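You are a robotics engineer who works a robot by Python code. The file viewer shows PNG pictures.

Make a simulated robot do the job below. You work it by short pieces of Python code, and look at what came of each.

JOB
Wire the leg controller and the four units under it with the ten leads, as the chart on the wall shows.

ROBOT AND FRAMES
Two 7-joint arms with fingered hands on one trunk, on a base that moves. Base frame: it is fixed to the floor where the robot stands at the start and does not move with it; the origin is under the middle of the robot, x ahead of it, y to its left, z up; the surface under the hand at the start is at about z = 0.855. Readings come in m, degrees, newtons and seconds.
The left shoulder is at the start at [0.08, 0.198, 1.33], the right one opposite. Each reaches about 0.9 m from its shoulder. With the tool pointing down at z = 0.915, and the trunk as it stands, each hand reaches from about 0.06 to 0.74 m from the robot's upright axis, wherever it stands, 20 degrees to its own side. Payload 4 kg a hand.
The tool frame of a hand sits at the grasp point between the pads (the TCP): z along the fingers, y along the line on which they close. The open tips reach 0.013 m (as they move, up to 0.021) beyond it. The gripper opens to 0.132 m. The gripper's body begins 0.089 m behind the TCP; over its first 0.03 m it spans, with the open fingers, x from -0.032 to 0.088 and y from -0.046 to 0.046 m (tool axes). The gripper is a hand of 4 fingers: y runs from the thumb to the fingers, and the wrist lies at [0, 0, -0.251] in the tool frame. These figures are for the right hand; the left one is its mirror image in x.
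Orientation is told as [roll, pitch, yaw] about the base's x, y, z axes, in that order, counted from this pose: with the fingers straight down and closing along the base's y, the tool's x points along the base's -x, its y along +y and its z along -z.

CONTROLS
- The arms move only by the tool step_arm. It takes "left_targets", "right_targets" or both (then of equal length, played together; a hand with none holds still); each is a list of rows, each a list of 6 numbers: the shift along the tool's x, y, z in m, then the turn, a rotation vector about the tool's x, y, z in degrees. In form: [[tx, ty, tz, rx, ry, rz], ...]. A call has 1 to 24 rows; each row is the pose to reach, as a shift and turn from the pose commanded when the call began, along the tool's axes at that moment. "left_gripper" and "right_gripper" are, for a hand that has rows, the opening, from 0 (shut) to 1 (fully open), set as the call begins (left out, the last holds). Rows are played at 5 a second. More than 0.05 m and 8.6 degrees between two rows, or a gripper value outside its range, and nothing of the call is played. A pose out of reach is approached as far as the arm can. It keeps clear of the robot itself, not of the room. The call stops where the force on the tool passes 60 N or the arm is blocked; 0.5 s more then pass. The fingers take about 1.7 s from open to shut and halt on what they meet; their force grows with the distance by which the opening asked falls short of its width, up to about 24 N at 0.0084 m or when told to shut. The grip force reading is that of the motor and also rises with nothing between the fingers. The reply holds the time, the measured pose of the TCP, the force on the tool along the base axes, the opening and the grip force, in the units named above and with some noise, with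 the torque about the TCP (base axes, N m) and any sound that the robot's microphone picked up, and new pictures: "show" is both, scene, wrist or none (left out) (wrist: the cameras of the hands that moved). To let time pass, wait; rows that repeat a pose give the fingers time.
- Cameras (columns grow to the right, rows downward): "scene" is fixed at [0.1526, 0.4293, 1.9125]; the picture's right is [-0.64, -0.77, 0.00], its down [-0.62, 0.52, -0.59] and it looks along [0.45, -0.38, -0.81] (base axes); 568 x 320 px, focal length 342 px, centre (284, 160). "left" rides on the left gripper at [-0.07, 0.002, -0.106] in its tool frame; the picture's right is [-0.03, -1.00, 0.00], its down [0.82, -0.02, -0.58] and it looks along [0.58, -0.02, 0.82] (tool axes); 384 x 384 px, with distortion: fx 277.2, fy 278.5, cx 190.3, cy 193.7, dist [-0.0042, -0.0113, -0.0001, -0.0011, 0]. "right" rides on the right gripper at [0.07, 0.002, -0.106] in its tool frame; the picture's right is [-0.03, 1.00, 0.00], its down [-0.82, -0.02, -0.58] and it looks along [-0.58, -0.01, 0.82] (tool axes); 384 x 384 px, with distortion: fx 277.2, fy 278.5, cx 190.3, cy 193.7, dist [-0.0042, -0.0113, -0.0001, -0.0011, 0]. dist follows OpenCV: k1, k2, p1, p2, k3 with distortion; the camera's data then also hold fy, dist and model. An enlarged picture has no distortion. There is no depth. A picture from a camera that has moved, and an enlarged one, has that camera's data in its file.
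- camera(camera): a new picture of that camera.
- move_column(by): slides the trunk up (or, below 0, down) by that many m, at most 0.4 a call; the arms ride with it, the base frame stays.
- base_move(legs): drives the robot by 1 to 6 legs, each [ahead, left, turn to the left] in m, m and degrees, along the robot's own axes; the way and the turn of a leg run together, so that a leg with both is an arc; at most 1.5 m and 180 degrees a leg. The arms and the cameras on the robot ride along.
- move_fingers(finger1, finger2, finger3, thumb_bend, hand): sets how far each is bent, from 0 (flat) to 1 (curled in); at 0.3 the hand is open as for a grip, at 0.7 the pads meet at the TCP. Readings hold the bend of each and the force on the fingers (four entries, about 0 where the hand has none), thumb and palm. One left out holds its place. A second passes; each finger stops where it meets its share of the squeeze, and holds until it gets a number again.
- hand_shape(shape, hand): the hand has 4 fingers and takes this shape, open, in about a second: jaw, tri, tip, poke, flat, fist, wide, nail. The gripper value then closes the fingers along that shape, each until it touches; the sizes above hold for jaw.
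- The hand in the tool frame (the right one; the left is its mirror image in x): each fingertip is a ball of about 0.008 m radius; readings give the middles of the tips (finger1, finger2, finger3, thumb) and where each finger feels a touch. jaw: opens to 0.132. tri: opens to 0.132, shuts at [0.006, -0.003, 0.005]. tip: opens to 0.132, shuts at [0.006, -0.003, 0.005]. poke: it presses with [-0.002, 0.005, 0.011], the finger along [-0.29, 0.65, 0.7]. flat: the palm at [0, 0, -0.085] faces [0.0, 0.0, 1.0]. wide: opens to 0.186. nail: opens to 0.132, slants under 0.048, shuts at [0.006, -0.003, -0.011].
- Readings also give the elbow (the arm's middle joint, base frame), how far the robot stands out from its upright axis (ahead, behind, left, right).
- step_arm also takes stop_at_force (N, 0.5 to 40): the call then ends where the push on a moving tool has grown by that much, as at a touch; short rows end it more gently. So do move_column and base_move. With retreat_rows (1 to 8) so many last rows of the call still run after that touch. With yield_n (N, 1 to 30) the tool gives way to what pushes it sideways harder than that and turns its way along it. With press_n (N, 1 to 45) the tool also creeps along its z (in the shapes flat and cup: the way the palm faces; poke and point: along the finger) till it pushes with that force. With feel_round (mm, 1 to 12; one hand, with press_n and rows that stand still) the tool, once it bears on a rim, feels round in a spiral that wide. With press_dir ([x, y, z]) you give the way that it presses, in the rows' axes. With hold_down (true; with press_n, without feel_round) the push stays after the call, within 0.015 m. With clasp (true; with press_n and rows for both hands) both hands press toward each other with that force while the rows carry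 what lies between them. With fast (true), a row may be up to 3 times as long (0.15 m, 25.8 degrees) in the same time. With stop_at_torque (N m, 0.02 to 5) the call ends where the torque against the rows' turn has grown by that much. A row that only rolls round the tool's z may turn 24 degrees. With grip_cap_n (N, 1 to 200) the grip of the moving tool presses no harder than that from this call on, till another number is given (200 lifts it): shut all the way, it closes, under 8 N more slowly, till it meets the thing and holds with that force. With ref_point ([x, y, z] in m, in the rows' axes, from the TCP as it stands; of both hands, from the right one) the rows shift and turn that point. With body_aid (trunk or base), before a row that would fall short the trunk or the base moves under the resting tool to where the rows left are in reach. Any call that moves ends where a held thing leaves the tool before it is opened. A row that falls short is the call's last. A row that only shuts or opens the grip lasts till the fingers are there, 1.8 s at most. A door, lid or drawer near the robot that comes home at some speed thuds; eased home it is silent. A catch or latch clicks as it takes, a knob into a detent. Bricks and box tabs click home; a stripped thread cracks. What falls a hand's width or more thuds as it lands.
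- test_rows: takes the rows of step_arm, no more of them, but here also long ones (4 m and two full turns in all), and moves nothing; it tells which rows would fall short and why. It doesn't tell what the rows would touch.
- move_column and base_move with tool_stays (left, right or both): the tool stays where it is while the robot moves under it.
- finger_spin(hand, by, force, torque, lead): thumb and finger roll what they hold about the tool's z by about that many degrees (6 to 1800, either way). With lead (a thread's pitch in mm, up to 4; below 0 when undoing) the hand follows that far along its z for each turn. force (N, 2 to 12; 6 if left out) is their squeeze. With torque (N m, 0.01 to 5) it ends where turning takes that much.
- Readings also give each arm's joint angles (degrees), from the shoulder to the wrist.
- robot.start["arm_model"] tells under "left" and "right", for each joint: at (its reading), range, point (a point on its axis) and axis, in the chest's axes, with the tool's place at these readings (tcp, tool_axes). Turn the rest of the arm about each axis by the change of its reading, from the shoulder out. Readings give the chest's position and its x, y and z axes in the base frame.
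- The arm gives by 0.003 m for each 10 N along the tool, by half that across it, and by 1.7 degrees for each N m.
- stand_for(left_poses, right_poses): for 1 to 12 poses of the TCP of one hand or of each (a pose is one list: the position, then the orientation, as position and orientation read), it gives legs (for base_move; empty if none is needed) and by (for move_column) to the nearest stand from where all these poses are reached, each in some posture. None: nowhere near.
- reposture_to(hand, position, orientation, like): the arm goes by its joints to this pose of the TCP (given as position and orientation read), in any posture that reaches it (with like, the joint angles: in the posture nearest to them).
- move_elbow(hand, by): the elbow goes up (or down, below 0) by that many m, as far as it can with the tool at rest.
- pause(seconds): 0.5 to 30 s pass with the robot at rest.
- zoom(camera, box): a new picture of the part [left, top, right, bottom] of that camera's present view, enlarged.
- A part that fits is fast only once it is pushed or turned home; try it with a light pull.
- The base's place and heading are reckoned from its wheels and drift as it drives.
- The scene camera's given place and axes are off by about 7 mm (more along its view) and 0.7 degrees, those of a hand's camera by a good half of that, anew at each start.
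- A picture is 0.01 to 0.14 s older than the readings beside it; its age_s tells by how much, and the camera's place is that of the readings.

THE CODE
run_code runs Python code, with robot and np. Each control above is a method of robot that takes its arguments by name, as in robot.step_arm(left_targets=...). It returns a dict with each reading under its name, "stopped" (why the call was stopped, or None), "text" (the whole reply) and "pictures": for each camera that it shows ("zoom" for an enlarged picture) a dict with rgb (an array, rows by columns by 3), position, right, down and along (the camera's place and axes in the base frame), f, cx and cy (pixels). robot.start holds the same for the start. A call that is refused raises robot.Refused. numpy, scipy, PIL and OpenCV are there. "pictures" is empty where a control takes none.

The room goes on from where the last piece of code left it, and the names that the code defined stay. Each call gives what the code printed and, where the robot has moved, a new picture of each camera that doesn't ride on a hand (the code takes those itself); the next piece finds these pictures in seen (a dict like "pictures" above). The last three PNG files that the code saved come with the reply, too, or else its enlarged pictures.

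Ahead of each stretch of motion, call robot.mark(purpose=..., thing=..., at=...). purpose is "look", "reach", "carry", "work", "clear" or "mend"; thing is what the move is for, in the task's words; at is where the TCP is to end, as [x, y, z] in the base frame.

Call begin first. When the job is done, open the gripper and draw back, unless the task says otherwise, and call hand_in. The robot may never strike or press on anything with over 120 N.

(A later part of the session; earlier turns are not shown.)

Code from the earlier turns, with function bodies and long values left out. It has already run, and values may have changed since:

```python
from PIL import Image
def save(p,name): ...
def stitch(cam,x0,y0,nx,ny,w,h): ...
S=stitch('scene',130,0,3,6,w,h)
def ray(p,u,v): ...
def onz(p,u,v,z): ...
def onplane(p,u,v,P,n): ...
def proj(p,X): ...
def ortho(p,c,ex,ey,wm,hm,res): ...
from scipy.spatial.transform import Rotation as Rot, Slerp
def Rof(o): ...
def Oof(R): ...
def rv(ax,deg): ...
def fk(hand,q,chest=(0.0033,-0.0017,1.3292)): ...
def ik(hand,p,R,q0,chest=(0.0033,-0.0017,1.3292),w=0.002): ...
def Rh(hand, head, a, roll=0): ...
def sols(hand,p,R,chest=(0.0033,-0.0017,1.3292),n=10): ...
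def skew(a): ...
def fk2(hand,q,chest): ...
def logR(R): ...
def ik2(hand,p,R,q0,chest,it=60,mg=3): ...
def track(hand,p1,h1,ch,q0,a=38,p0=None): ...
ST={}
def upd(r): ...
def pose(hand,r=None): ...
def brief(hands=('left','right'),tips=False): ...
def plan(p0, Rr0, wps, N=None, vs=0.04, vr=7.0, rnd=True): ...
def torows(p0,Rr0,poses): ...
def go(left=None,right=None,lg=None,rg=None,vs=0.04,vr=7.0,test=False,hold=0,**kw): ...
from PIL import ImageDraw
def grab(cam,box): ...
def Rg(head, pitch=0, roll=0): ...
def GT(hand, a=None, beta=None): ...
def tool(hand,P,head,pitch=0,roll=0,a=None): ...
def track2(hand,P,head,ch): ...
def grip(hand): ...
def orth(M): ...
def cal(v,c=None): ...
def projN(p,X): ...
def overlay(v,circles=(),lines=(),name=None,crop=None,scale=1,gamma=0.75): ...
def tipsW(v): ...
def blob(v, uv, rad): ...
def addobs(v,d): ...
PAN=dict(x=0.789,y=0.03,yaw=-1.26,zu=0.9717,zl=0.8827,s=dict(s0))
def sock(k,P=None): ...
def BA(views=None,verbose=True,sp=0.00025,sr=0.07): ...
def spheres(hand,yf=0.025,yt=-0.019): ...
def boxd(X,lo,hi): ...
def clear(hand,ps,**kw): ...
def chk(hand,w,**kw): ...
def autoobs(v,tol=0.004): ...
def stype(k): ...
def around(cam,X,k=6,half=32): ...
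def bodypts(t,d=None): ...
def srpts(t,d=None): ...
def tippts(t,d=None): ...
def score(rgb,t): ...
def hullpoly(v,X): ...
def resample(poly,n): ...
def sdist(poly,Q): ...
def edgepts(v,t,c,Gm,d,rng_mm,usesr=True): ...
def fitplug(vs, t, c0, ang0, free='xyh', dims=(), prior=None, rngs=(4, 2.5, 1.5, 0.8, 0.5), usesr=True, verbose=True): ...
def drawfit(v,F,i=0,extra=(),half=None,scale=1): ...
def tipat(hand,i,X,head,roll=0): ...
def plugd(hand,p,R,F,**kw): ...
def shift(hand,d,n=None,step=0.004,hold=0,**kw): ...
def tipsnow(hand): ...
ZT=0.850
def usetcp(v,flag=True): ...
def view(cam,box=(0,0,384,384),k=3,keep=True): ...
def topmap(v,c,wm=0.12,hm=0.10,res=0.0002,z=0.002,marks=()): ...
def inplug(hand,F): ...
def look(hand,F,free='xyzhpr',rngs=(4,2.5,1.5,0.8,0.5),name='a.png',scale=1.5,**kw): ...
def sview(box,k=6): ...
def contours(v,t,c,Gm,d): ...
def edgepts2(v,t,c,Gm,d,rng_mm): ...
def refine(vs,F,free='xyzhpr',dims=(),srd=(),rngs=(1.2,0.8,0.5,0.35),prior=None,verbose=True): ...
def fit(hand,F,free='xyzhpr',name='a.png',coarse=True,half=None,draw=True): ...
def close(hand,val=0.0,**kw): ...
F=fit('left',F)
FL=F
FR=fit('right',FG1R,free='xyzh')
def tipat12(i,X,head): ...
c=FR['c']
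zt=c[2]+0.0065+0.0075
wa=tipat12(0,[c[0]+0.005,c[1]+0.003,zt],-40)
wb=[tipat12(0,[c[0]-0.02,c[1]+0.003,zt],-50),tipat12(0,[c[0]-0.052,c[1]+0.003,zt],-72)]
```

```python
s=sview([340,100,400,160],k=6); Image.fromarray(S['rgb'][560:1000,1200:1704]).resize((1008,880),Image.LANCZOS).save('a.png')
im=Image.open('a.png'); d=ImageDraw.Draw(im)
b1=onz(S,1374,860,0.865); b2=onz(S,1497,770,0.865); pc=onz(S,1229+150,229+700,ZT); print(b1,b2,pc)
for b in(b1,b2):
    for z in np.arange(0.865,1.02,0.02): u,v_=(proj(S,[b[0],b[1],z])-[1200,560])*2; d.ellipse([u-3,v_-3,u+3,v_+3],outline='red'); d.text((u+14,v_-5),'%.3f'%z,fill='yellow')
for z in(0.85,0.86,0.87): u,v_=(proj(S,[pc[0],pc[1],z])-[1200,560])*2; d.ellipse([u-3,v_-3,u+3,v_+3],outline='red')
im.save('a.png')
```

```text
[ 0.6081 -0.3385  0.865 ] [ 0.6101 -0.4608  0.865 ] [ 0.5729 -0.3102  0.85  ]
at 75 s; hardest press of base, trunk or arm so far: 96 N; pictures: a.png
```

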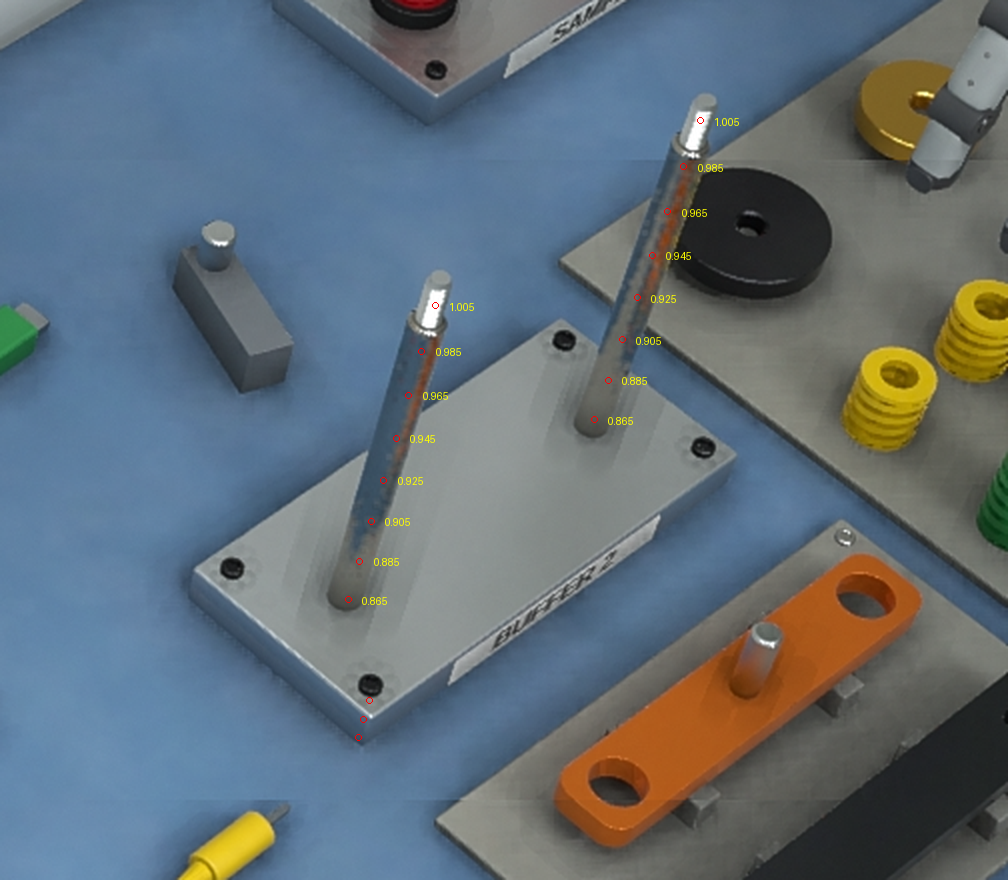

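```python
def clear(hand,ps,**kw):
    c,rr,nm=spheres(hand,**kw); out={}
    for p,R in ps:
        X=p+c@R.T; Xp=X.copy(); Xp[:,0]+=np.radians(PAN['yaw'])*(X[:,1]-0.03)
        for o,d in dict(panel=boxd(Xp,[PAN['x'],-0.282,0.8],[0.9,0.357,1.03]),table=X[:,2]-ZT,post=np.minimum(boxd(X,[0.604,-0.346,0.8],[0.616,-0.334,1.018]),boxd(X,[0.606,-0.468,0.8],[0.618,-0.456,1.018])),
            plate=boxd(X,[0.573,-0.49,0.8],[0.648,-0.306,0.864]),tray=boxd(X,[0.40,-0.5,0.8],[0.53,-0.32,0.895]),block=boxd(X,[0.70,-0.425,0.8],[0.76,-0.388,0.885]),frame=boxd(X,[0.41,0.385,0.8],[0.575,0.7,0.875]),peg=boxd(X,[0.475,0.39,0.8],[0.51,0.425,0.91])).items():
            d=d-rr; i=d.argmin()
            if o not in out or d[i]*1000<out[o][0]: out[o]=(round(d[i]*1000,1),nm[i])
    return {o:(float(a),b) for o,(a,b) in out.items() if a<30}
def tipatb(i,X,head,beta):
    R=Rg(head)@GT('right',beta=beta); return np.array(X)-R@np.array(ST['right_fingertips'][i]),R
c=np.array([0.7683,-0.3305,0.856]); zt=0.8705
print('now',clear('right',[pose('right')]))
for hd,be in((-42,12),(-46,12),(-50,12),(-42,8)):
    wa=tipatb(0,[c[0]+0.004,c[1]+0.002,zt],hd,be)
    wb=[tipatb(0,[c[0]-0.015,c[1]+0.003,zt],-60,be),tipatb(0,[c[0]-0.054,c[1]+0.004,zt],-80,be)]
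    print(hd,be,clear('right',[wa],yf=0.0253,yt=-0.0157),clear('right',plan(*wa,wb,vs=0.004,vr=2),yf=0.0253,yt=-0.0157))
```

```text
now {}
-42 12 {'panel': (9.0, 'f1_1'), 'table': (10.9, 'th_0'), 'post': (1.2, 'wrist'), 'plate': (23.3, 'cam'), 'block': (1.4, 'th_1')} {'panel': (9.3, 'f1_1'), 'table': (10.9, 'th_0'), 'post': (6.7, 'wrist'), 'plate': (1.7, 'th_0'), 'block': (3.9, 'th_1')}
-46 12 {'panel': (6.4, 'f1_1'), 'table': (10.9, 'th_0'), 'post': (12.0, 'wrist'), 'plate': (29.0, 'cam'), 'block': (6.2, 'th_1')} {'panel': (7.2, 'f1_1'), 'table': (10.9, 'th_0'), 'post': (8.9, 'th_1'), 'plate': (1.7, 'th_0'), 'block': (9.0, 'th_1')}
-50 12 {'panel': (4.0, 'f1_1'), 'table': (10.9, 'th_0'), 'post': (22.8, 'wrist'), 'block': (11.2, 'th_1')} {'panel': (5.3, 'f1_1'), 'table': (10.9, 'th_0'), 'post': (8.9, 'th_1'), 'plate': (1.7, 'th_0'), 'block': (14.0, 'th_1')}
-42 8 {'panel': (5.8, 'f1_1'), 'table': (12.6, 'f1_0'), 'post': (14.8, 'wrist'), 'plate': (29.7, 'cam'), 'block': (6.3, 'th_1')} {'panel': (6.0, 'f1_1'), 'table': (12.6, 'f1_0'), 'post': (12.7, 'th_1'), 'plate': (4.0, 'th_0'), 'block': (8.8, 'th_1')}
at 75 s; hardest press of base, trunk or arm so far: 96 N; pictures: none, as the robot has not moved
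```

```python
wa=tipatb(0,[c[0]+0.003,c[1]+0.002,zt+0.008],-47,9)
w=[tipatb(0,[c[0]-0.015,c[1]+0.02,zt+0.03],-46,10),wa]; chk('right',w,yf=0.0253,yt=-0.0157); go(right=w,test=True)
robot.mark(purpose='reach',thing='right plug of the first green lead',at=wa[0].tolist())
go(right=w,vs=0.02,hold=1); brief()
FR=fit('right',FR,free='xyzh'); print(tipsnow('right')[[0,3]])
```

```text
right clearance mm {'panel': (4.2, 'f1_1'), 'table': (20.3, 'th_0'), 'post': (22.1, 'palm'), 'block': (12.4, 'th_1')}
3 rows: every row is in reach
right fingertips at the last pose, as now bent (base frame): [[0.77, -0.328, 0.88], [0.726, -0.356, 0.935], [0.761, -0.346, 0.921], [0.739, -0.357, 0.881]]
t 77.0 stopped: None
  left [0.6866 0.1373 0.8787] [-0.1, 50.1, -82.4] F [-0.2, 0.1, 0.2] open 0.0069 grip 10.5 ff [9.7, 0.1, 0.0, 0.0, 9.7, 0.0] q [ -25.   65.   -5.    8.    2. -123.   80.]
  right [ 0.7576 -0.355   0.8941] [8.6, -49.8, -46.9] F [0.1, 0.5, -0.2] open 0.0258 grip 0.0 ff [0.1, 0.1, 0.0, 0.1, 0.1, 0.1] q [  6.  -8.  49.  59.  -9. -67. -29.]
   ["right joints allow a turn about the tool's z of: [200.0, -140.0]", 'hardest press of base, trunk or arm so far: 96 N', 'stops so far: 1']
G c [ 0.7672 -0.33    0.8549] hpr [-89.    0.1   0. ] {} {} med px 0.33 [[160, 47, 21]]
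  pinch in plug mm [ 18.5 -14.7  22.2] plug-in-hand hpr [-48.5   4.1  -3.8] tips [[-0.5, 1.8, 24.6], [26.6, -29.7, 24.8]]
[[ 0.7689 -0.3294  0.8795]
 [ 0.7379 -0.3572  0.8798]]
at 77 s; hardest press of base, trunk or arm so far: 96 N; pictures: scene, a.png
```

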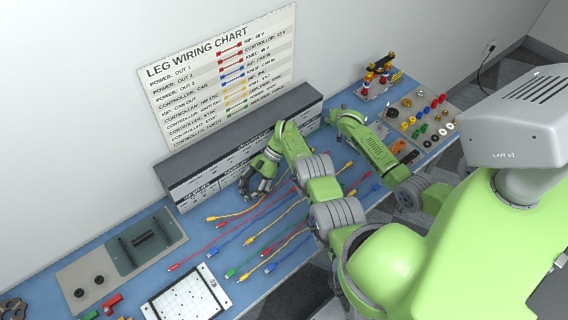

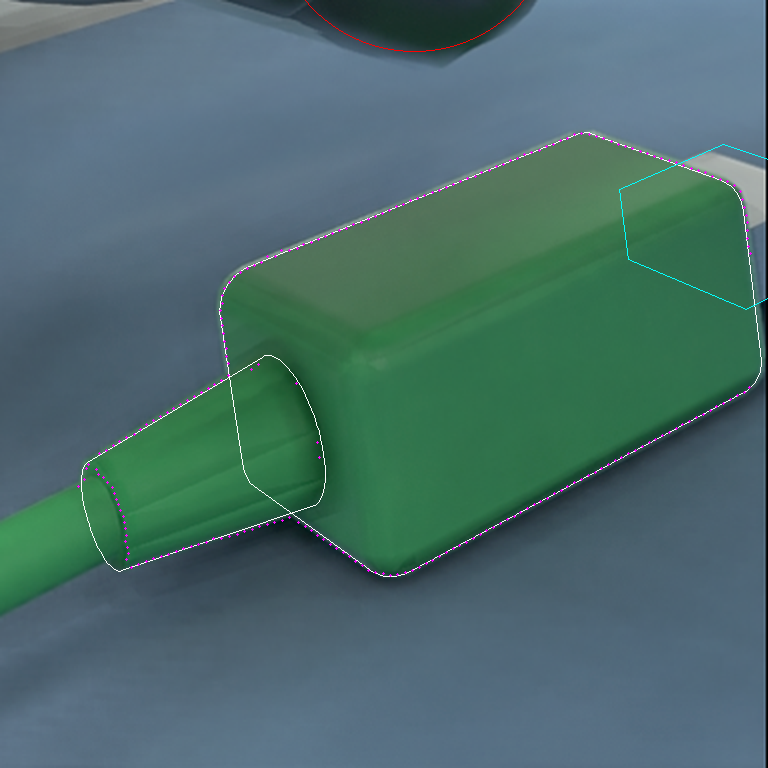

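```python
p,R=pose('right'); d=np.array([0.0055,-0.003,0])
print(clear('right',[(p+d+[0,0,-0.010],R)],yf=0.0253,yt=-0.0157))
rows=[np.r_[R.T@(d*min(1,(i+1)/1)+[0,0,-z]),0,0,0].tolist() for i,z in enumerate([0.003,0.006,0.008,0.010,0.012,0.0135])]
upd(robot.step_arm(right_targets=rows,stop_at_force=2.0)); brief(('right',)); t=tipsnow('right')[0]; print(t,ST.get('right_touch'))
FR=fit('right',FR,free='xyzh')
```

```text
{'panel': (4.6, 'f1_1'), 'table': (11.5, 'th_0'), 'post': (22.1, 'wrist'), 'block': (7.3, 'th_1')}
t 78.8 stopped: stopped in row 6 (right hand): the force on the tool changed by as much as was asked; the commanded pose now lies on the row's line, as far along as the tool got
  right [ 0.7644 -0.3565  0.8838] [8.8, -49.9, -47.0] F [-0.1, 0.6, 2.1] open 0.0263 grip 0.3 ff [1.8, 0.0, 0.1, 0.0, 0.0, 0.0] q [  6.  -6.  47.  57. -10. -65. -29.]
   ["right joints allow a turn about the tool's z of: [200.0, -140.0]", 'hardest press of base, trunk or arm so far: 96 N', 'stops so far: 1', "stopped in row 6 (right hand): the force on the tool changed by as much as was asked; the commanded pose now lies on the row's line, as far along as the tool got"]
[ 0.7764 -0.332   0.868 ] [[0.0244, 0.0243, 0.01], None, None, None]
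G c [ 0.7692 -0.33    0.8544] hpr [-89.2   0.1   0. ] {} {} med px 0.70 [[146, 51, 20]]
  pinch in plug mm [20.2 -9.8 12.4] plug-in-hand hpr [-48.8   4.2  -3.9] tips [[2.1, 7.2, 13.6], [30.1, -24.3, 15.0]]
at 79 s; hardest press of base, trunk or arm so far: 96 N; pictures: scene, a.png
```

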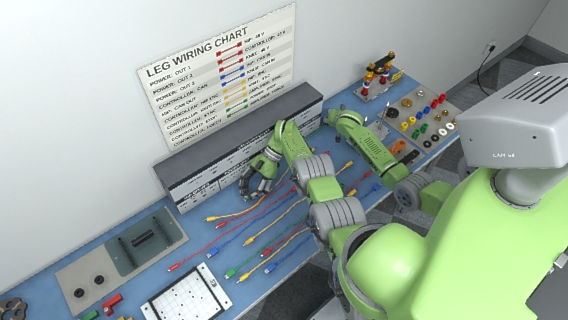

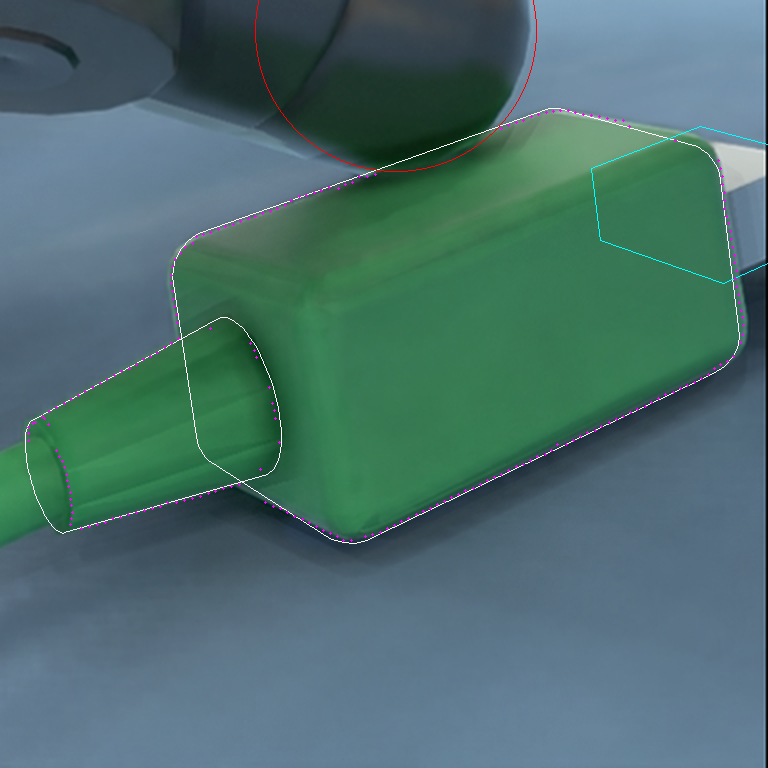

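```python
t=tipsnow('right')[0]
wb=[tipatb(0,t+[-0.018,0.001,-0.0005],-56,9),tipatb(0,t+[-0.058,0.004,-0.0005],-76,9)]
chk('right',wb,yf=0.0253,yt=-0.0157); go(right=wb,test=True)
robot.mark(purpose='work',thing='right plug of the first green lead: draw it away from the panel',at=wb[-1][0].tolist())
go(right=wb,vs=0.007,vr=4,hold=1); brief(); print(tipsnow('right')[0])
v=view('right',keep=False,k=2); overlay(v,[(t,0.008,'red') for t in tipsW(v)],name='b.png')
```

```text
right clearance mm {'panel': (3.9, 'f1_1'), 'table': (10.5, 'th_0'), 'post': (11.5, 'th_1'), 'plate': (4.5, 'th_1'), 'block': (11.4, 'th_1')}
5 rows: every row is in reach
right fingertips at the last pose, as now bent (base frame): [[0.718, -0.328, 0.869], [0.666, -0.331, 0.925], [0.702, -0.339, 0.911], [0.678, -0.338, 0.869]]
t 81.5 stopped: None
  left [0.6877 0.137  0.878 ] [-0.1, 50.1, -82.4] F [0.1, -0.7, -0.7] open 0.0073 grip 10.9 ff [9.8, 0.0, 0.1, 0.0, 9.8, 0.0] q [ -25.   65.   -5.    9.    2. -123.   80.]
  right [ 0.695  -0.3433  0.8857] [9.3, -50.2, -76.3] F [0.0, 0.8, 2.3] open 0.0276 grip 0.3 ff [1.7, 0.0, 0.0, 0.1, 0.0, 0.0] q [ -4.  -6.  48.  56. -19. -94.  16.]
   ["right joints allow a turn about the tool's z of: [150.0, -190.0]", 'hardest press of base, trunk or arm so far: 96 N', 'stops so far: 1']
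[ 0.7184 -0.3276  0.8702]
at 82 s; hardest press of base, trunk or arm so far: 96 N; pictures: scene, b.png
```

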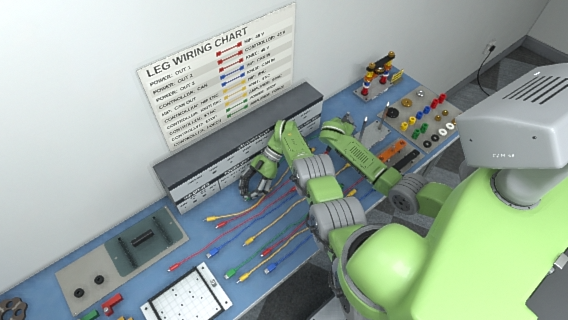

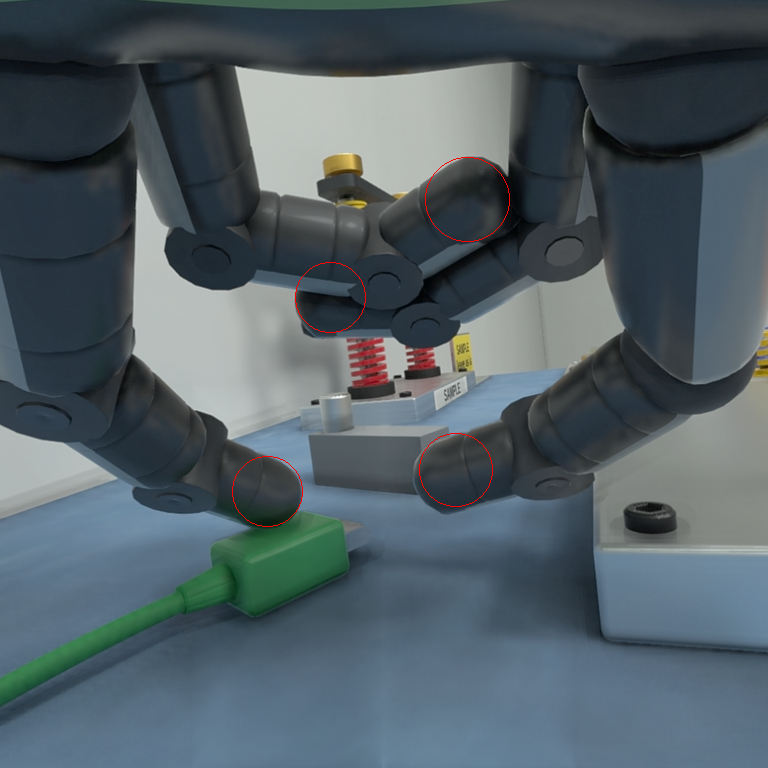

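```python
wl=[tool('left',[0.69,0.125,0.885],90),tool('left',[0.705,0.105,0.90],35)]
p,R=pose('right'); wr=[(p+[0,0,0.012],R),tool('right',[0.712,-0.305,0.895],-88)]
chk('left',wl,yf=0.014,yt=-0.014); chk('right',wr,yf=0.028,yt=-0.028); go(left=wl,right=wr,test=True)
```

```text
left clearance mm {'panel': (7.1, 'wrist'), 'table': (7.8, 'f1_0')}
right clearance mm {'panel': (0.5, 'f1_1'), 'table': (16.3, 'th_0'), 'post': (5.9, 'th_1'), 'plate': (6.0, 'th_0')}
9 rows: left hand would fall short: row 4 (row 4: the arm would meet the other arm; short by 0.003 m and 4.0 degrees; another posture of the arm reaches the last pose; with body_aid the robot looks for a place from which the rows are in reach)
right hand would fall short: row 3, 4 (row 3: the arm would meet the other arm; short by 0.003 m and 2.0 degrees; the last pose is in reach with the trunk moved by -0.05 m; with body_aid the robot looks for a place from which the rows are in reach)
left fingertips at the last pose, as now bent (base frame): [[0.713, 0.093, 0.9], [0.727, 0.113, 0.928], [0.721, 0.122, 0.928], [0.697, 0.116, 0.9]]
right fingertips at the last pose, as now bent (base frame): [[0.738, -0.306, 0.892], [0.693, -0.291, 0.953], [0.723, -0.311, 0.936], [0.696, -0.302, 0.897]]
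at 82 s; hardest press of base, trunk or arm so far: 96 N; pictures: scene
```

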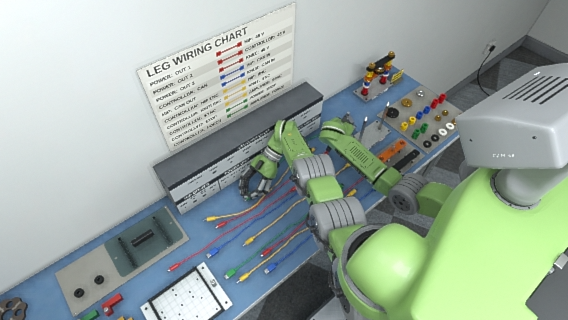

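```python
robot.mark(purpose='carry',thing='left plug of the first green lead',at=wl[-1][0].tolist())
go(left=wl,right=[(p+[0,0,0.015],R)],rg=0.27,vs=0.03); brief(tips=True)
FR=fit('right',dict(FR,c=np.array([0.712,-0.329,0.856]),ang=[-100,0,0]),free='xyzh')
v=view('left',keep=False,k=2); overlay(v,name='b.png')
s=sview([200,100,380,230],k=4); Image.fromarray(s['rgb']).save('c.png')
```

```text
t 84.9 stopped: None
  left [0.711  0.1089 0.9174] [0.4, 50.1, -144.9] F [0.1, -0.4, -0.4] open 0.0082 grip 10.6 ff [10.0, 0.0, 0.1, 0.0, 10.1, 0.0] q [-28. -12.  61.  51. -18. -91.   2.]
    tips [[-0.0177, 0.0136, 0.0052], [0.018, 0.0069, 0.0034], [0.0186, -0.0041, 0.0034], [-0.0193, -0.0127, 0.0051]] [0.66, 0.71, 0.72, 0.66]
  right [ 0.695  -0.3429  0.9009] [9.2, -50.3, -76.2] F [0.1, 0.3, -0.3] open 0.0339 grip 0.1 ff [0.1, 0.0, 0.0, 0.0, 0.1, 0.0] q [ -4.  -6.  49.  56. -18. -96.  15.]
    tips [[0.0177, 0.0245, 0.0056], [-0.0172, 0.0242, 0.0059], [-0.0177, -0.0248, 0.0048], [0.018, -0.025, 0.0058]] [0.59, 0.59, 0.6, 0.6]
   ["left joints allow a turn about the tool's z of: [170.0, -170.0]", "right joints allow a turn about the tool's z of: [160.0, -190.0]", 'hardest press of base, trunk or arm so far: 96 N', 'stops so far: 1']
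G c [ 0.7097 -0.3248  0.8567] hpr [-110.8    0.     0. ] {} {} med px 0.24 [[175, 46, 20]]
  pinch in plug mm [ 15.3 -11.   27.2] plug-in-hand hpr [-41.5   3.4  -4.8] tips [[-0.4, 7.6, 29.6], [32.3, -29.1, 24.2]]
at 85 s; hardest press of base, trunk or arm so far: 96 N; pictures: scene, a.png, b.png, c.png
```

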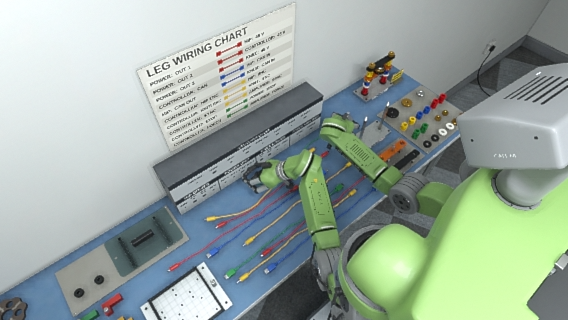

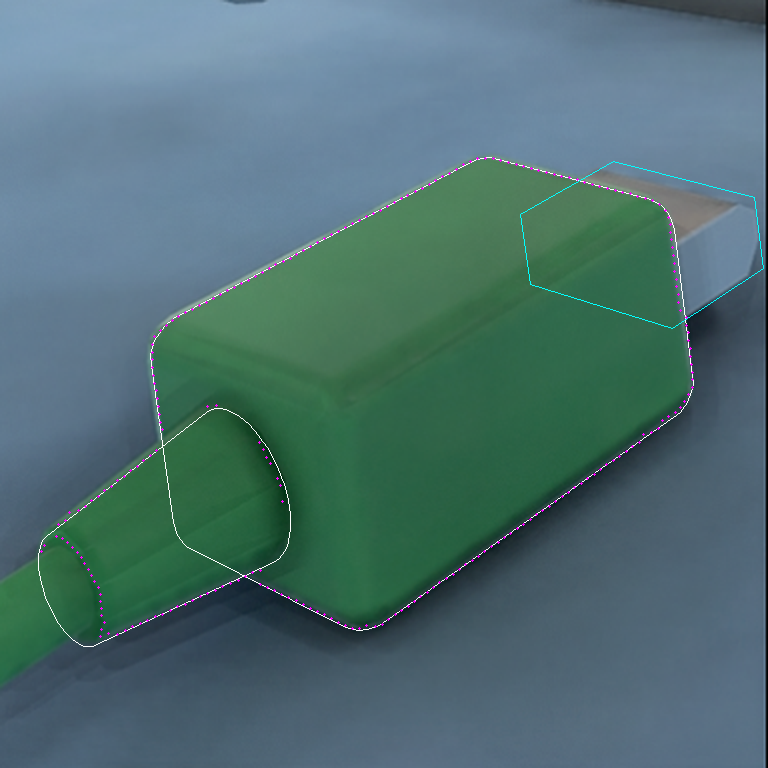

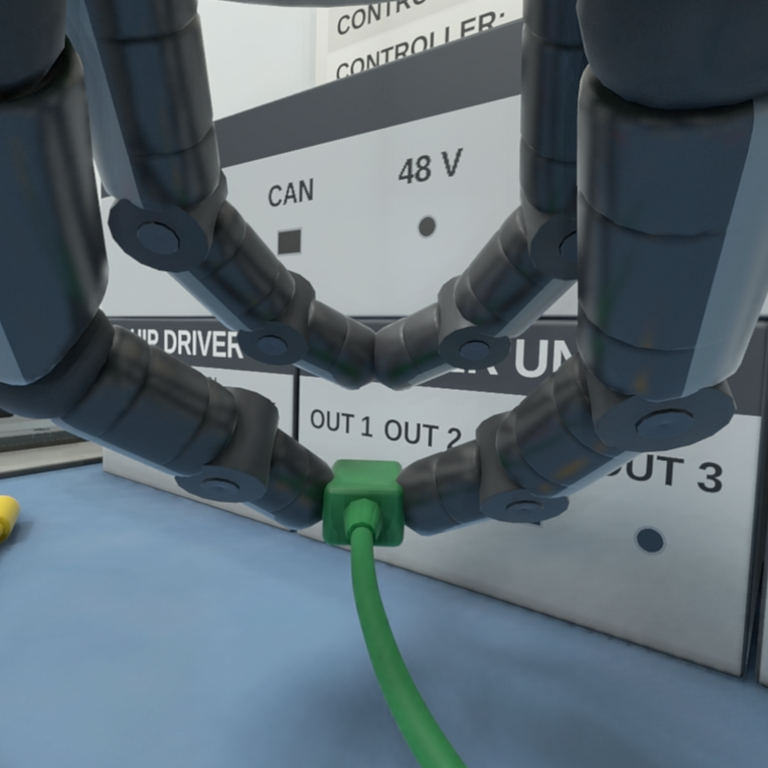

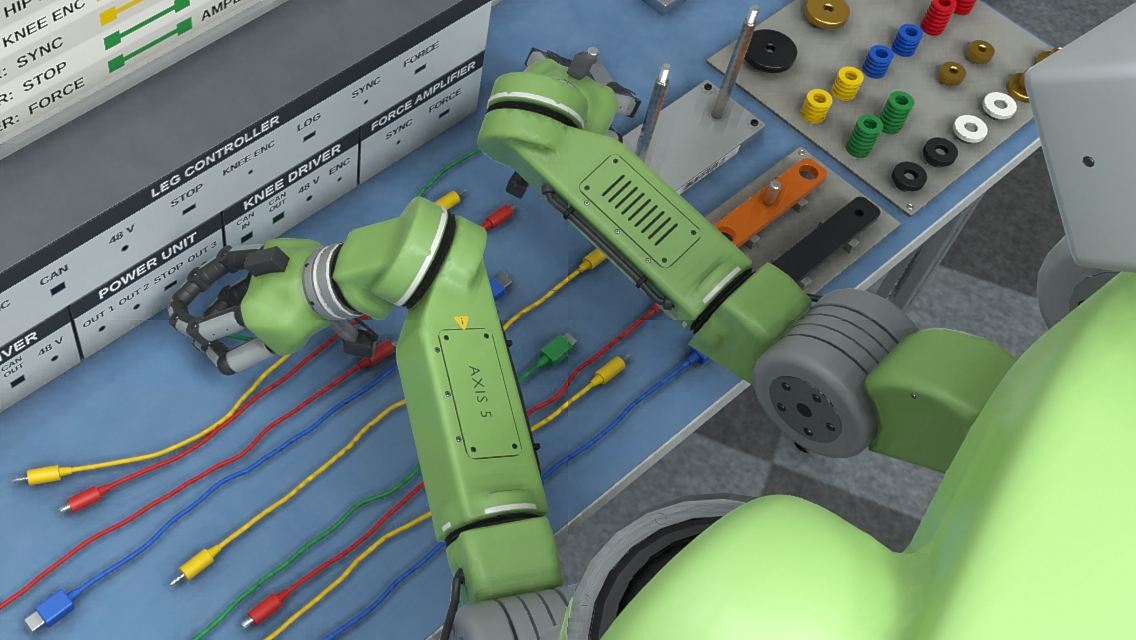

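```python
P=FR['c']+FR['G']@[-0.005,0,0]+[0,0,0.0040]
for hd in(-80,-84,-88):
    print(hd,clear('right',[tool('right',P,hd)],yf=0.025,yt=-0.025),plugd('right',*tool('right',P,hd),FR,yf=0.025,yt=-0.025))
w=[tool('right',P+[-0.002,0,0.02],-82),tool('right',P,-84)]; chk('right',w,yf=0.025,yt=-0.025); go(right=w,test=True)
robot.mark(purpose='reach',thing='right plug of the first green lead',at=w[-1][0].tolist())
go(right=w,vs=0.012,hold=1); brief(('right',))
FR=fit('right',FR,free='xyzh')
```

```text
-80 {'panel': (7.4, 'f1_1'), 'table': (2.7, 'f1_0'), 'plate': (10.5, 'th_1')} [(6.5, 'f1_0'), (10.2, 'f1_0'), (10.7, 'th_0')]
-84 {'panel': (4.8, 'f1_1'), 'table': (2.7, 'f1_0'), 'plate': (11.2, 'th_1')} [(6.7, 'f1_0'), (11.1, 'f1_0'), (11.2, 'th_0')]
-88 {'panel': (3.1, 'f1_1'), 'table': (2.7, 'f1_0'), 'plate': (12.4, 'th_1')} [(7.0, 'f1_0'), (11.8, 'f1_0'), (11.6, 'th_0')]
right clearance mm {'panel': (4.8, 'f1_1'), 'table': (2.7, 'f1_0'), 'post': (11.5, 'th_1'), 'plate': (11.2, 'th_1')}
3 rows: every row is in reach
right fingertips at the last pose, as now bent (base frame): [[0.737, -0.318, 0.859], [0.74, -0.342, 0.886], [0.69, -0.347, 0.887], [0.687, -0.324, 0.859]]
t 87.0 stopped: None
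  right [ 0.7131 -0.3284  0.8767] [-0.1, -50.0, -83.8] F [-0.6, 0.6, 2.0] open 0.0345 grip 0.0 ff [1.3, 0.0, 0.0, 0.1, 0.9, 0.0] q [  -7.   18.   37.   34.  -15. -109.   36.]
   ["right joints allow a turn about the tool's z of: [130.0, -210.0]", 'hardest press of base, trunk or arm so far: 96 N', 'stops so far: 1']
G c [ 0.7099 -0.3264  0.8555] hpr [-110.7    0.     0. ] {} {} med px 0.36 [[174, 60, 21]]
  pinch in plug mm [-6.2  0.1  4.2] plug-in-hand hpr [-26.8  -0.    0.1] tips [[-16.6, 22.3, 4.0], [5.6, -21.9, 3.7]]
at 87 s; hardest press of base, trunk or arm so far: 96 N; pictures: scene, a.png
```

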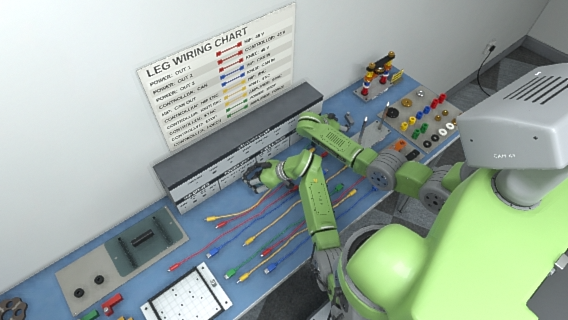

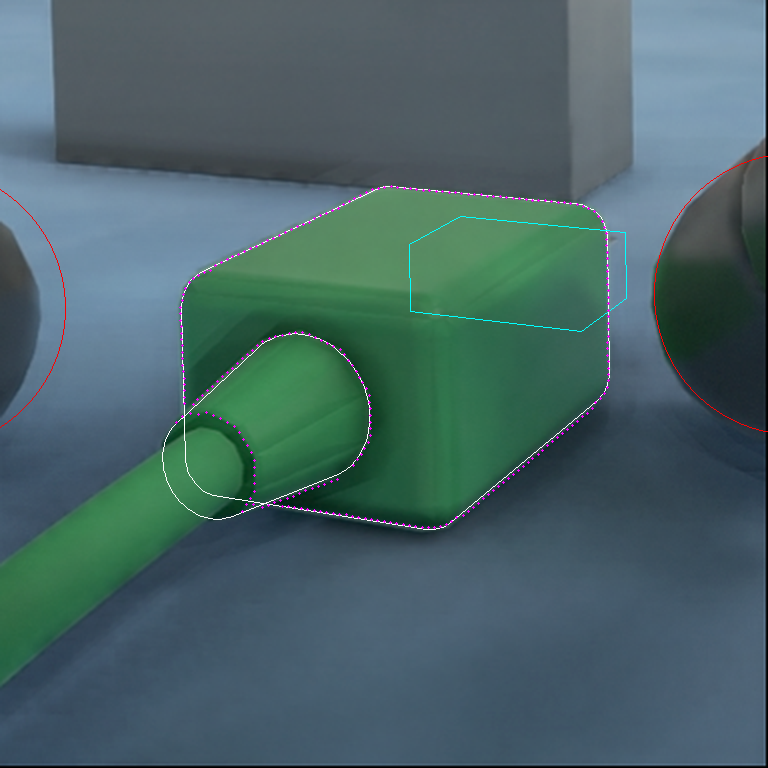

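```python
shift('right',FR['G']@[0.003,0,0]+[0,0,0.0016],n=1)
upd(robot.step_arm(right_targets=[[0,0,0,0,0,0]]*6,right_gripper=0.0)); brief(('right',),tips=True); print(ST.get('right_touch'))
FR=fit('right',dict(FR,ang=[-100,0,0]))
```

```text
t 89.8 stopped: None
  right [ 0.7121 -0.333   0.8758] [-0.1, -50.0, -83.5] F [0.0, -0.1, 0.8] open 0.0103 grip 10.4 ff [8.7, 0.0, 0.1, 0.0, 8.5, 0.0] q [  -6.   18.   37.   34.  -15. -109.   36.]
    tips [[0.0174, 0.014, 0.004], [-0.0176, 0.004, 0.004], [-0.0174, -0.0076, 0.0042], [0.0188, -0.0143, 0.0049]] [0.67, 0.72, 0.71, 0.65]
   ["right joints allow a turn about the tool's z of: [130.0, -210.0]", 'hardest press of base, trunk or arm so far: 96 N', 'stops so far: 1']
[[0.0186, 0.0084, 0.0034], None, None, [0.0187, -0.0087, 0.0047]]
G c [ 0.712  -0.3271  0.8555] hpr [-93.7  -0.2   0.7] {} {} med px 0.41 [[157, 60, 20]]
  pinch in plug mm [-1.7 -0.9  3.3] plug-in-hand hpr [-10.2  -0.2   0.8] tips [[-4.6, 12.8, 4.2], [0.2, -15.1, 2.9]]
at 90 s; hardest press of base, trunk or arm so far: 96 N; pictures: scene, a.png
```

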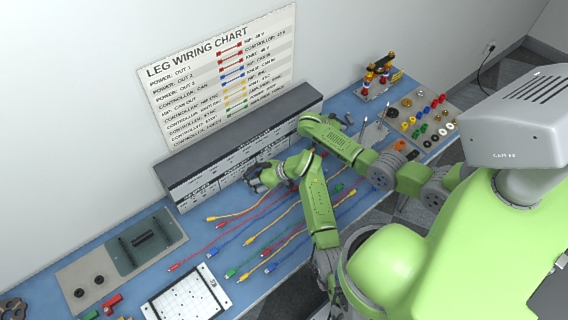

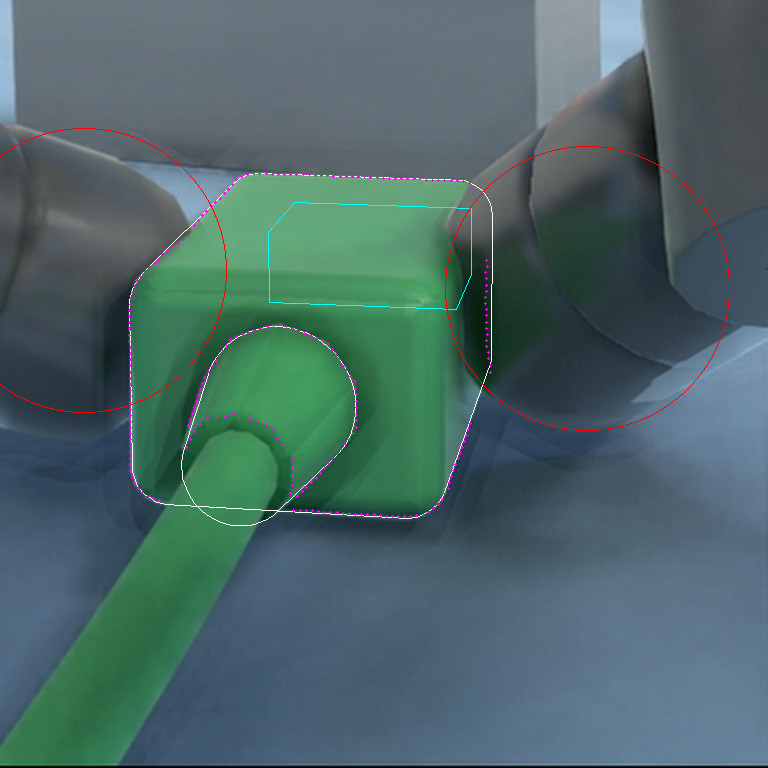

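```python
robot.mark(purpose='mend',thing='right plug of the first green lead: grip its rear half',at=(pose('right')[0]+[0,0.006,0]).tolist())
upd(robot.step_arm(right_targets=[[0,0,0,0,0,0]],right_gripper=0.2)); brief(('right',))
FR=fit('right',FR,free='xyzh',draw=False)
P=FR['c']+FR['G']@[-0.0085,0,0]+[0,0,0.0046]; hd=max(FR['ang'][0],-89)
w=[tool('right',P,hd)]; chk('right',w,yf=0.021,yt=-0.021)
go(right=w,vs=0.004,vr=3,hold=1); brief(('right',))
FR=fit('right',FR,free='xyzh')
```

```text
t 90.9 stopped: None
  right [ 0.7122 -0.3329  0.8759] [-0.1, -50.0, -83.8] F [0.9, -0.6, -0.1] open 0.0272 grip 0.1 ff [0.2, 0.1, 0.0, 0.0, 0.0, 0.1] q [  -6.   18.   37.   34.  -15. -109.   36.]
   ["right joints allow a turn about the tool's z of: [130.0, -210.0]", 'hardest press of base, trunk or arm so far: 96 N', 'stops so far: 1']
G c [ 0.7123 -0.3285  0.8547] hpr [-96.8  -0.2   0.7] {} {} med px 0.52 [[178, 60, 21]]
  pinch in plug mm [-3.1 -1.3  4.2] plug-in-hand hpr [-12.9  -0.2   0.8] tips [[-7.9, 20.2, 4.1], [1.5, -21.3, 4.2]]
right clearance mm {'panel': (2.6, 'f1_1'), 'table': (1.0, 'f1_0'), 'plate': (12.7, 'th_1')}
t 91.9 stopped: None
  right [ 0.7133 -0.3268  0.8777] [0.4, -49.8, -89.0] F [-0.7, 0.0, -0.1] open 0.0269 grip 0.0 ff [0.1, 0.0, 0.0, 0.1, 0.0, 0.0] q [  -7.   24.   34.   30.  -13. -112.   43.]
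   ["right joints allow a turn about the tool's z of: [130.0, -210.0]", 'hardest press of base, trunk or arm so far: 96 N', 'stops so far: 1']
G c [ 0.7123 -0.3274  0.8559] hpr [-96.4  -0.2   0.7] {} {} med px 0.41 [[169, 56, 17]]
  pinch in plug mm [-8.5  0.   4.8] plug-in-hand hpr [-7.7  0.   0.5] tips [[-11.5, 21.8, 4.4], [-5.7, -20.3, 4.7]]
at 92 s; hardest press of base, trunk or arm so far: 96 N; pictures: scene, a.png
```

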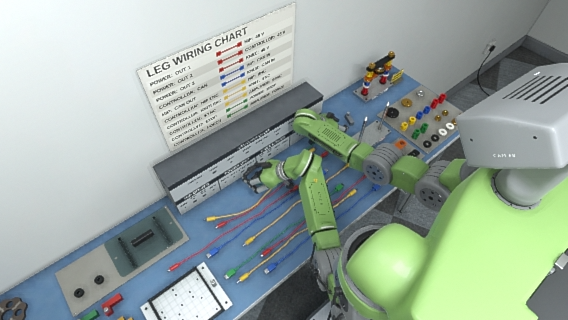

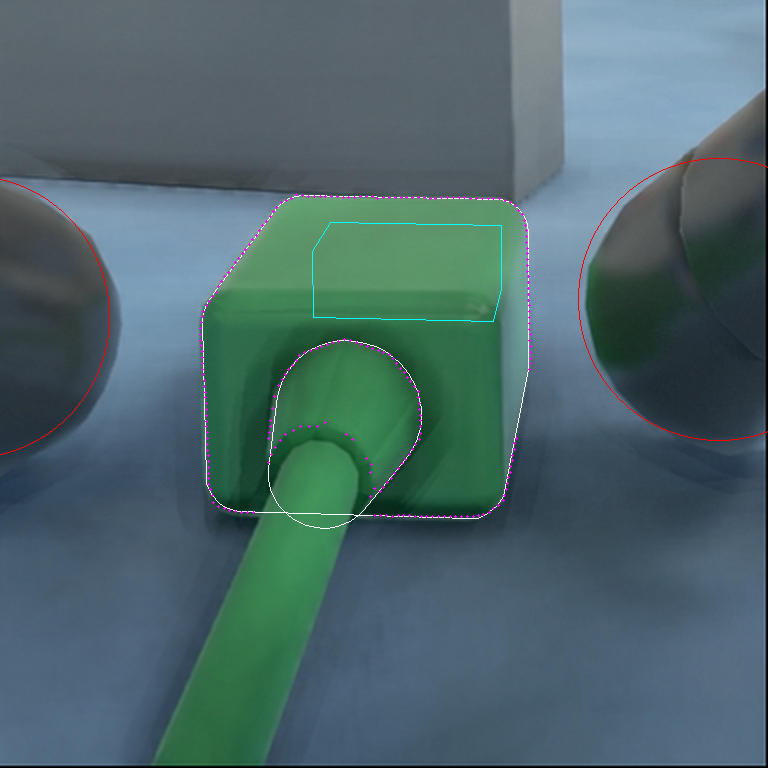

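```python
upd(robot.step_arm(right_targets=[[0,0,0,0,0,0]]*6,right_gripper=0.0)); brief(('right',),tips=True)
FR=fit('right',dict(FR,ang=[-92,0,0]),name='a.png')
def held(hand,F):
    P,hd,pt,rl=grip(hand); Gh=Rg(hd,pt,rl); G_=Gh@F['rel'][1]
    return dict(F,c=P+Gh@F['rel'][0],G=G_,ang=Rot.from_matrix(G_).as_euler('ZYX',degrees=True)*[1,-1,1])
FL=fit('left',held('left',FL),coarse=False,draw=False)
robot.mark(purpose='carry',thing='first green lead: spare fingers tucked for plugging in',at=list(ST['left_position']))
upd(robot.move_fingers(finger2=1.0,finger3=0.45,hand='left')); brief(('left',),tips=True)
FL=fit('left',held('left',FL),coarse=False,name='b.png')
```

```text
t 94.0 stopped: None
  right [ 0.7135 -0.3268  0.8775] [0.4, -49.7, -89.0] F [-0.3, -1.4, -1.1] open 0.0088 grip 24.1 ff [21.6, 0.0, 0.0, 0.0, 21.5, 0.1] q [  -7.   24.   34.   30.  -13. -112.   43.]
    tips [[0.0182, 0.0127, 0.0041], [-0.0174, 0.005, 0.0046], [-0.0178, -0.0039, 0.0043], [0.0179, -0.0145, 0.0053]] [0.67, 0.71, 0.72, 0.66]
   ["right joints allow a turn about the tool's z of: [130.0, -210.0]", 'hardest press of base, trunk or arm so far: 96 N', 'stops so far: 1']
G c [ 0.7134 -0.3273  0.8564] hpr [-92.3  -0.6   0.4] {} {} med px 0.27 [[131, 59, 20]]
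  pinch in plug mm [-8.4 -0.3  4. ] plug-in-hand hpr [-3.6 -0.3  0.2] tips [[-10.0, 12.3, 4.4], [-7.2, -14.7, 4.0]]
G c [0.7111 0.1086 0.8974] hpr [35.8  0.6  0.2] {} {} med px 0.29 [[148, 59, 20]]
  pinch in plug mm [-8.1  0.9  3.4] plug-in-hand hpr [0.9 0.4 0.4] tips [[-8.0, -12.7, 3.6], [-8.7, 13.6, 2.3]]
t 95.1 stopped: None
  left [0.7102 0.109  0.9177] [0.3, 50.2, -144.8] F [0.7, -0.1, 0.1] open 0.0122 grip 10.0 ff [9.8, 0.0, 0.1, 0.1, 9.8, 0.0] q [-28. -13.  62.  51. -17. -91.   2.]
    tips [[-0.0177, 0.0136, 0.0052], [0.018, -0.0178, -0.0134], [0.0181, -0.0314, 0.0066], [-0.0193, -0.0127, 0.0051]] [0.66, 0.84, 0.55, 0.66]
   ['hardest press of base, trunk or arm so far: 96 N', 'stops so far: 1']
G c [0.7111 0.1086 0.8974] hpr [35.8  0.6  0.1] {} {} med px 0.32 [[149, 56, 21]]
  pinch in plug mm [-8.1  0.9  3.4] plug-in-hand hpr [0.9 0.4 0.3] tips [[-8.0, -12.7, 3.6], [-8.7, 13.6, 2.3]]
at 95 s; hardest press of base, trunk or arm so far: 96 N; pictures: scene, a.png, b.png
```

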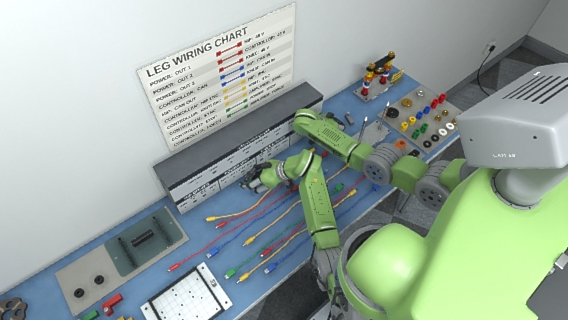

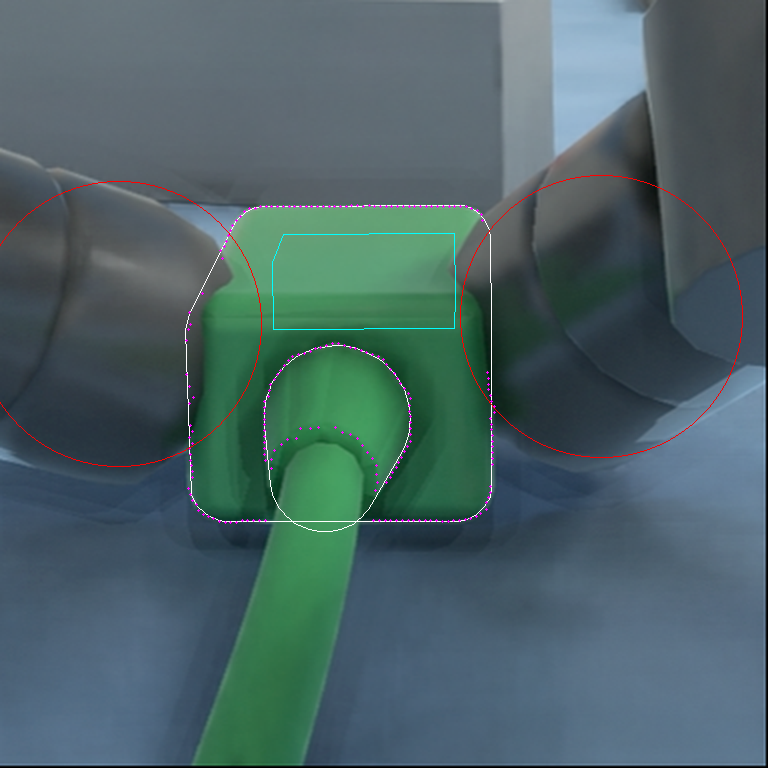

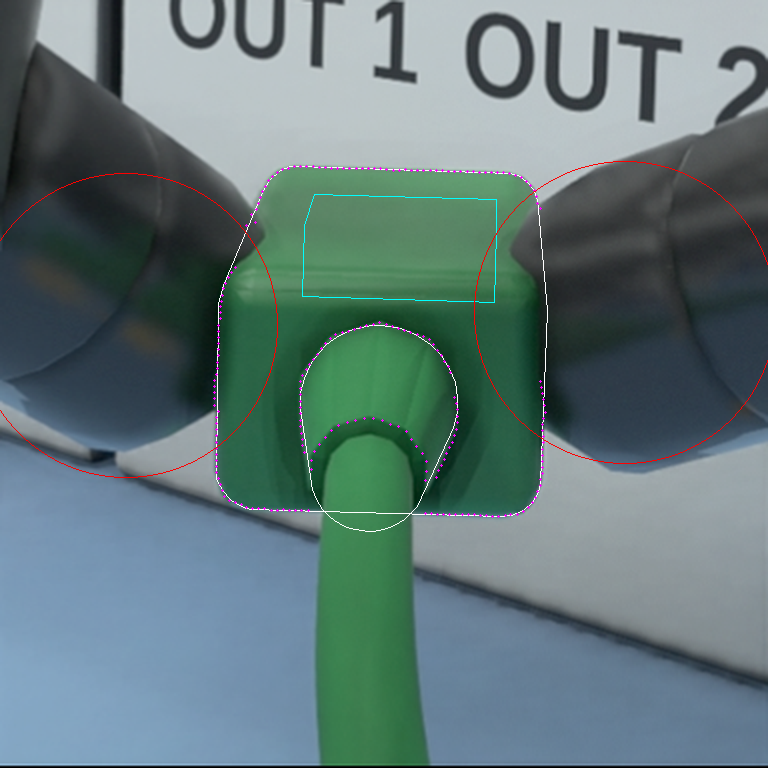

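```python
upd(robot.move_fingers(finger2=1.0,finger3=0.45,hand='right'))
wl=[tool('left',[0.70,0.06,0.96],15),tool('left',[0.70,0.0,1.0],0)]
wr=[tool('right',[0.705,-0.315,0.99],-80),tool('right',[0.75,-0.33,1.07],-30)]
chk('left',wl); chk('right',wr,yf=0.014,yt=-0.014); go(left=wl,right=wr,test=True)
wl2=[tool('left',[0.70,-0.12,0.97],0),tool('left',[0.71,-0.234,0.90],0),tool('left',[0.755,-0.234,0.884],0)]
wr2=[tool('right',[0.80,-0.40,1.06],0)]*3
go(left=wl+wl2,right=wr+wr2,test=True)
print(clear('right',plan(*wr[-1],wr2[:1],vs=0.005,vr=2)))
```

```text
left clearance mm {}
right clearance mm {'panel': (5.5, 'f1_1'), 'table': (7.6, 'f1_0'), 'plate': (22.9, 'th_1')}
11 rows: every row is in reach
left fingertips at the last pose, as now bent (base frame): [[0.701, -0.013, 1.0], [0.71, 0.019, 1.039], [0.726, 0.034, 1.026], [0.701, 0.014, 1.0]]
right fingertips at the last pose, as now bent (base frame): [[0.756, -0.318, 1.071], [0.749, -0.349, 1.11], [0.755, -0.371, 1.097], [0.743, -0.341, 1.071]]
15 rows: every row is in reach
left fingertips at the last pose, as now bent (base frame): [[0.755, -0.247, 0.883], [0.765, -0.215, 0.923], [0.78, -0.2, 0.91], [0.755, -0.22, 0.883]]
right fingertips at the last pose, as now bent (base frame): [[0.799, -0.387, 1.061], [0.809, -0.418, 1.1], [0.824, -0.434, 1.087], [0.8, -0.414, 1.061]]
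{}
at 96 s; hardest press of base, trunk or arm so far: 96 N; pictures: scene
```

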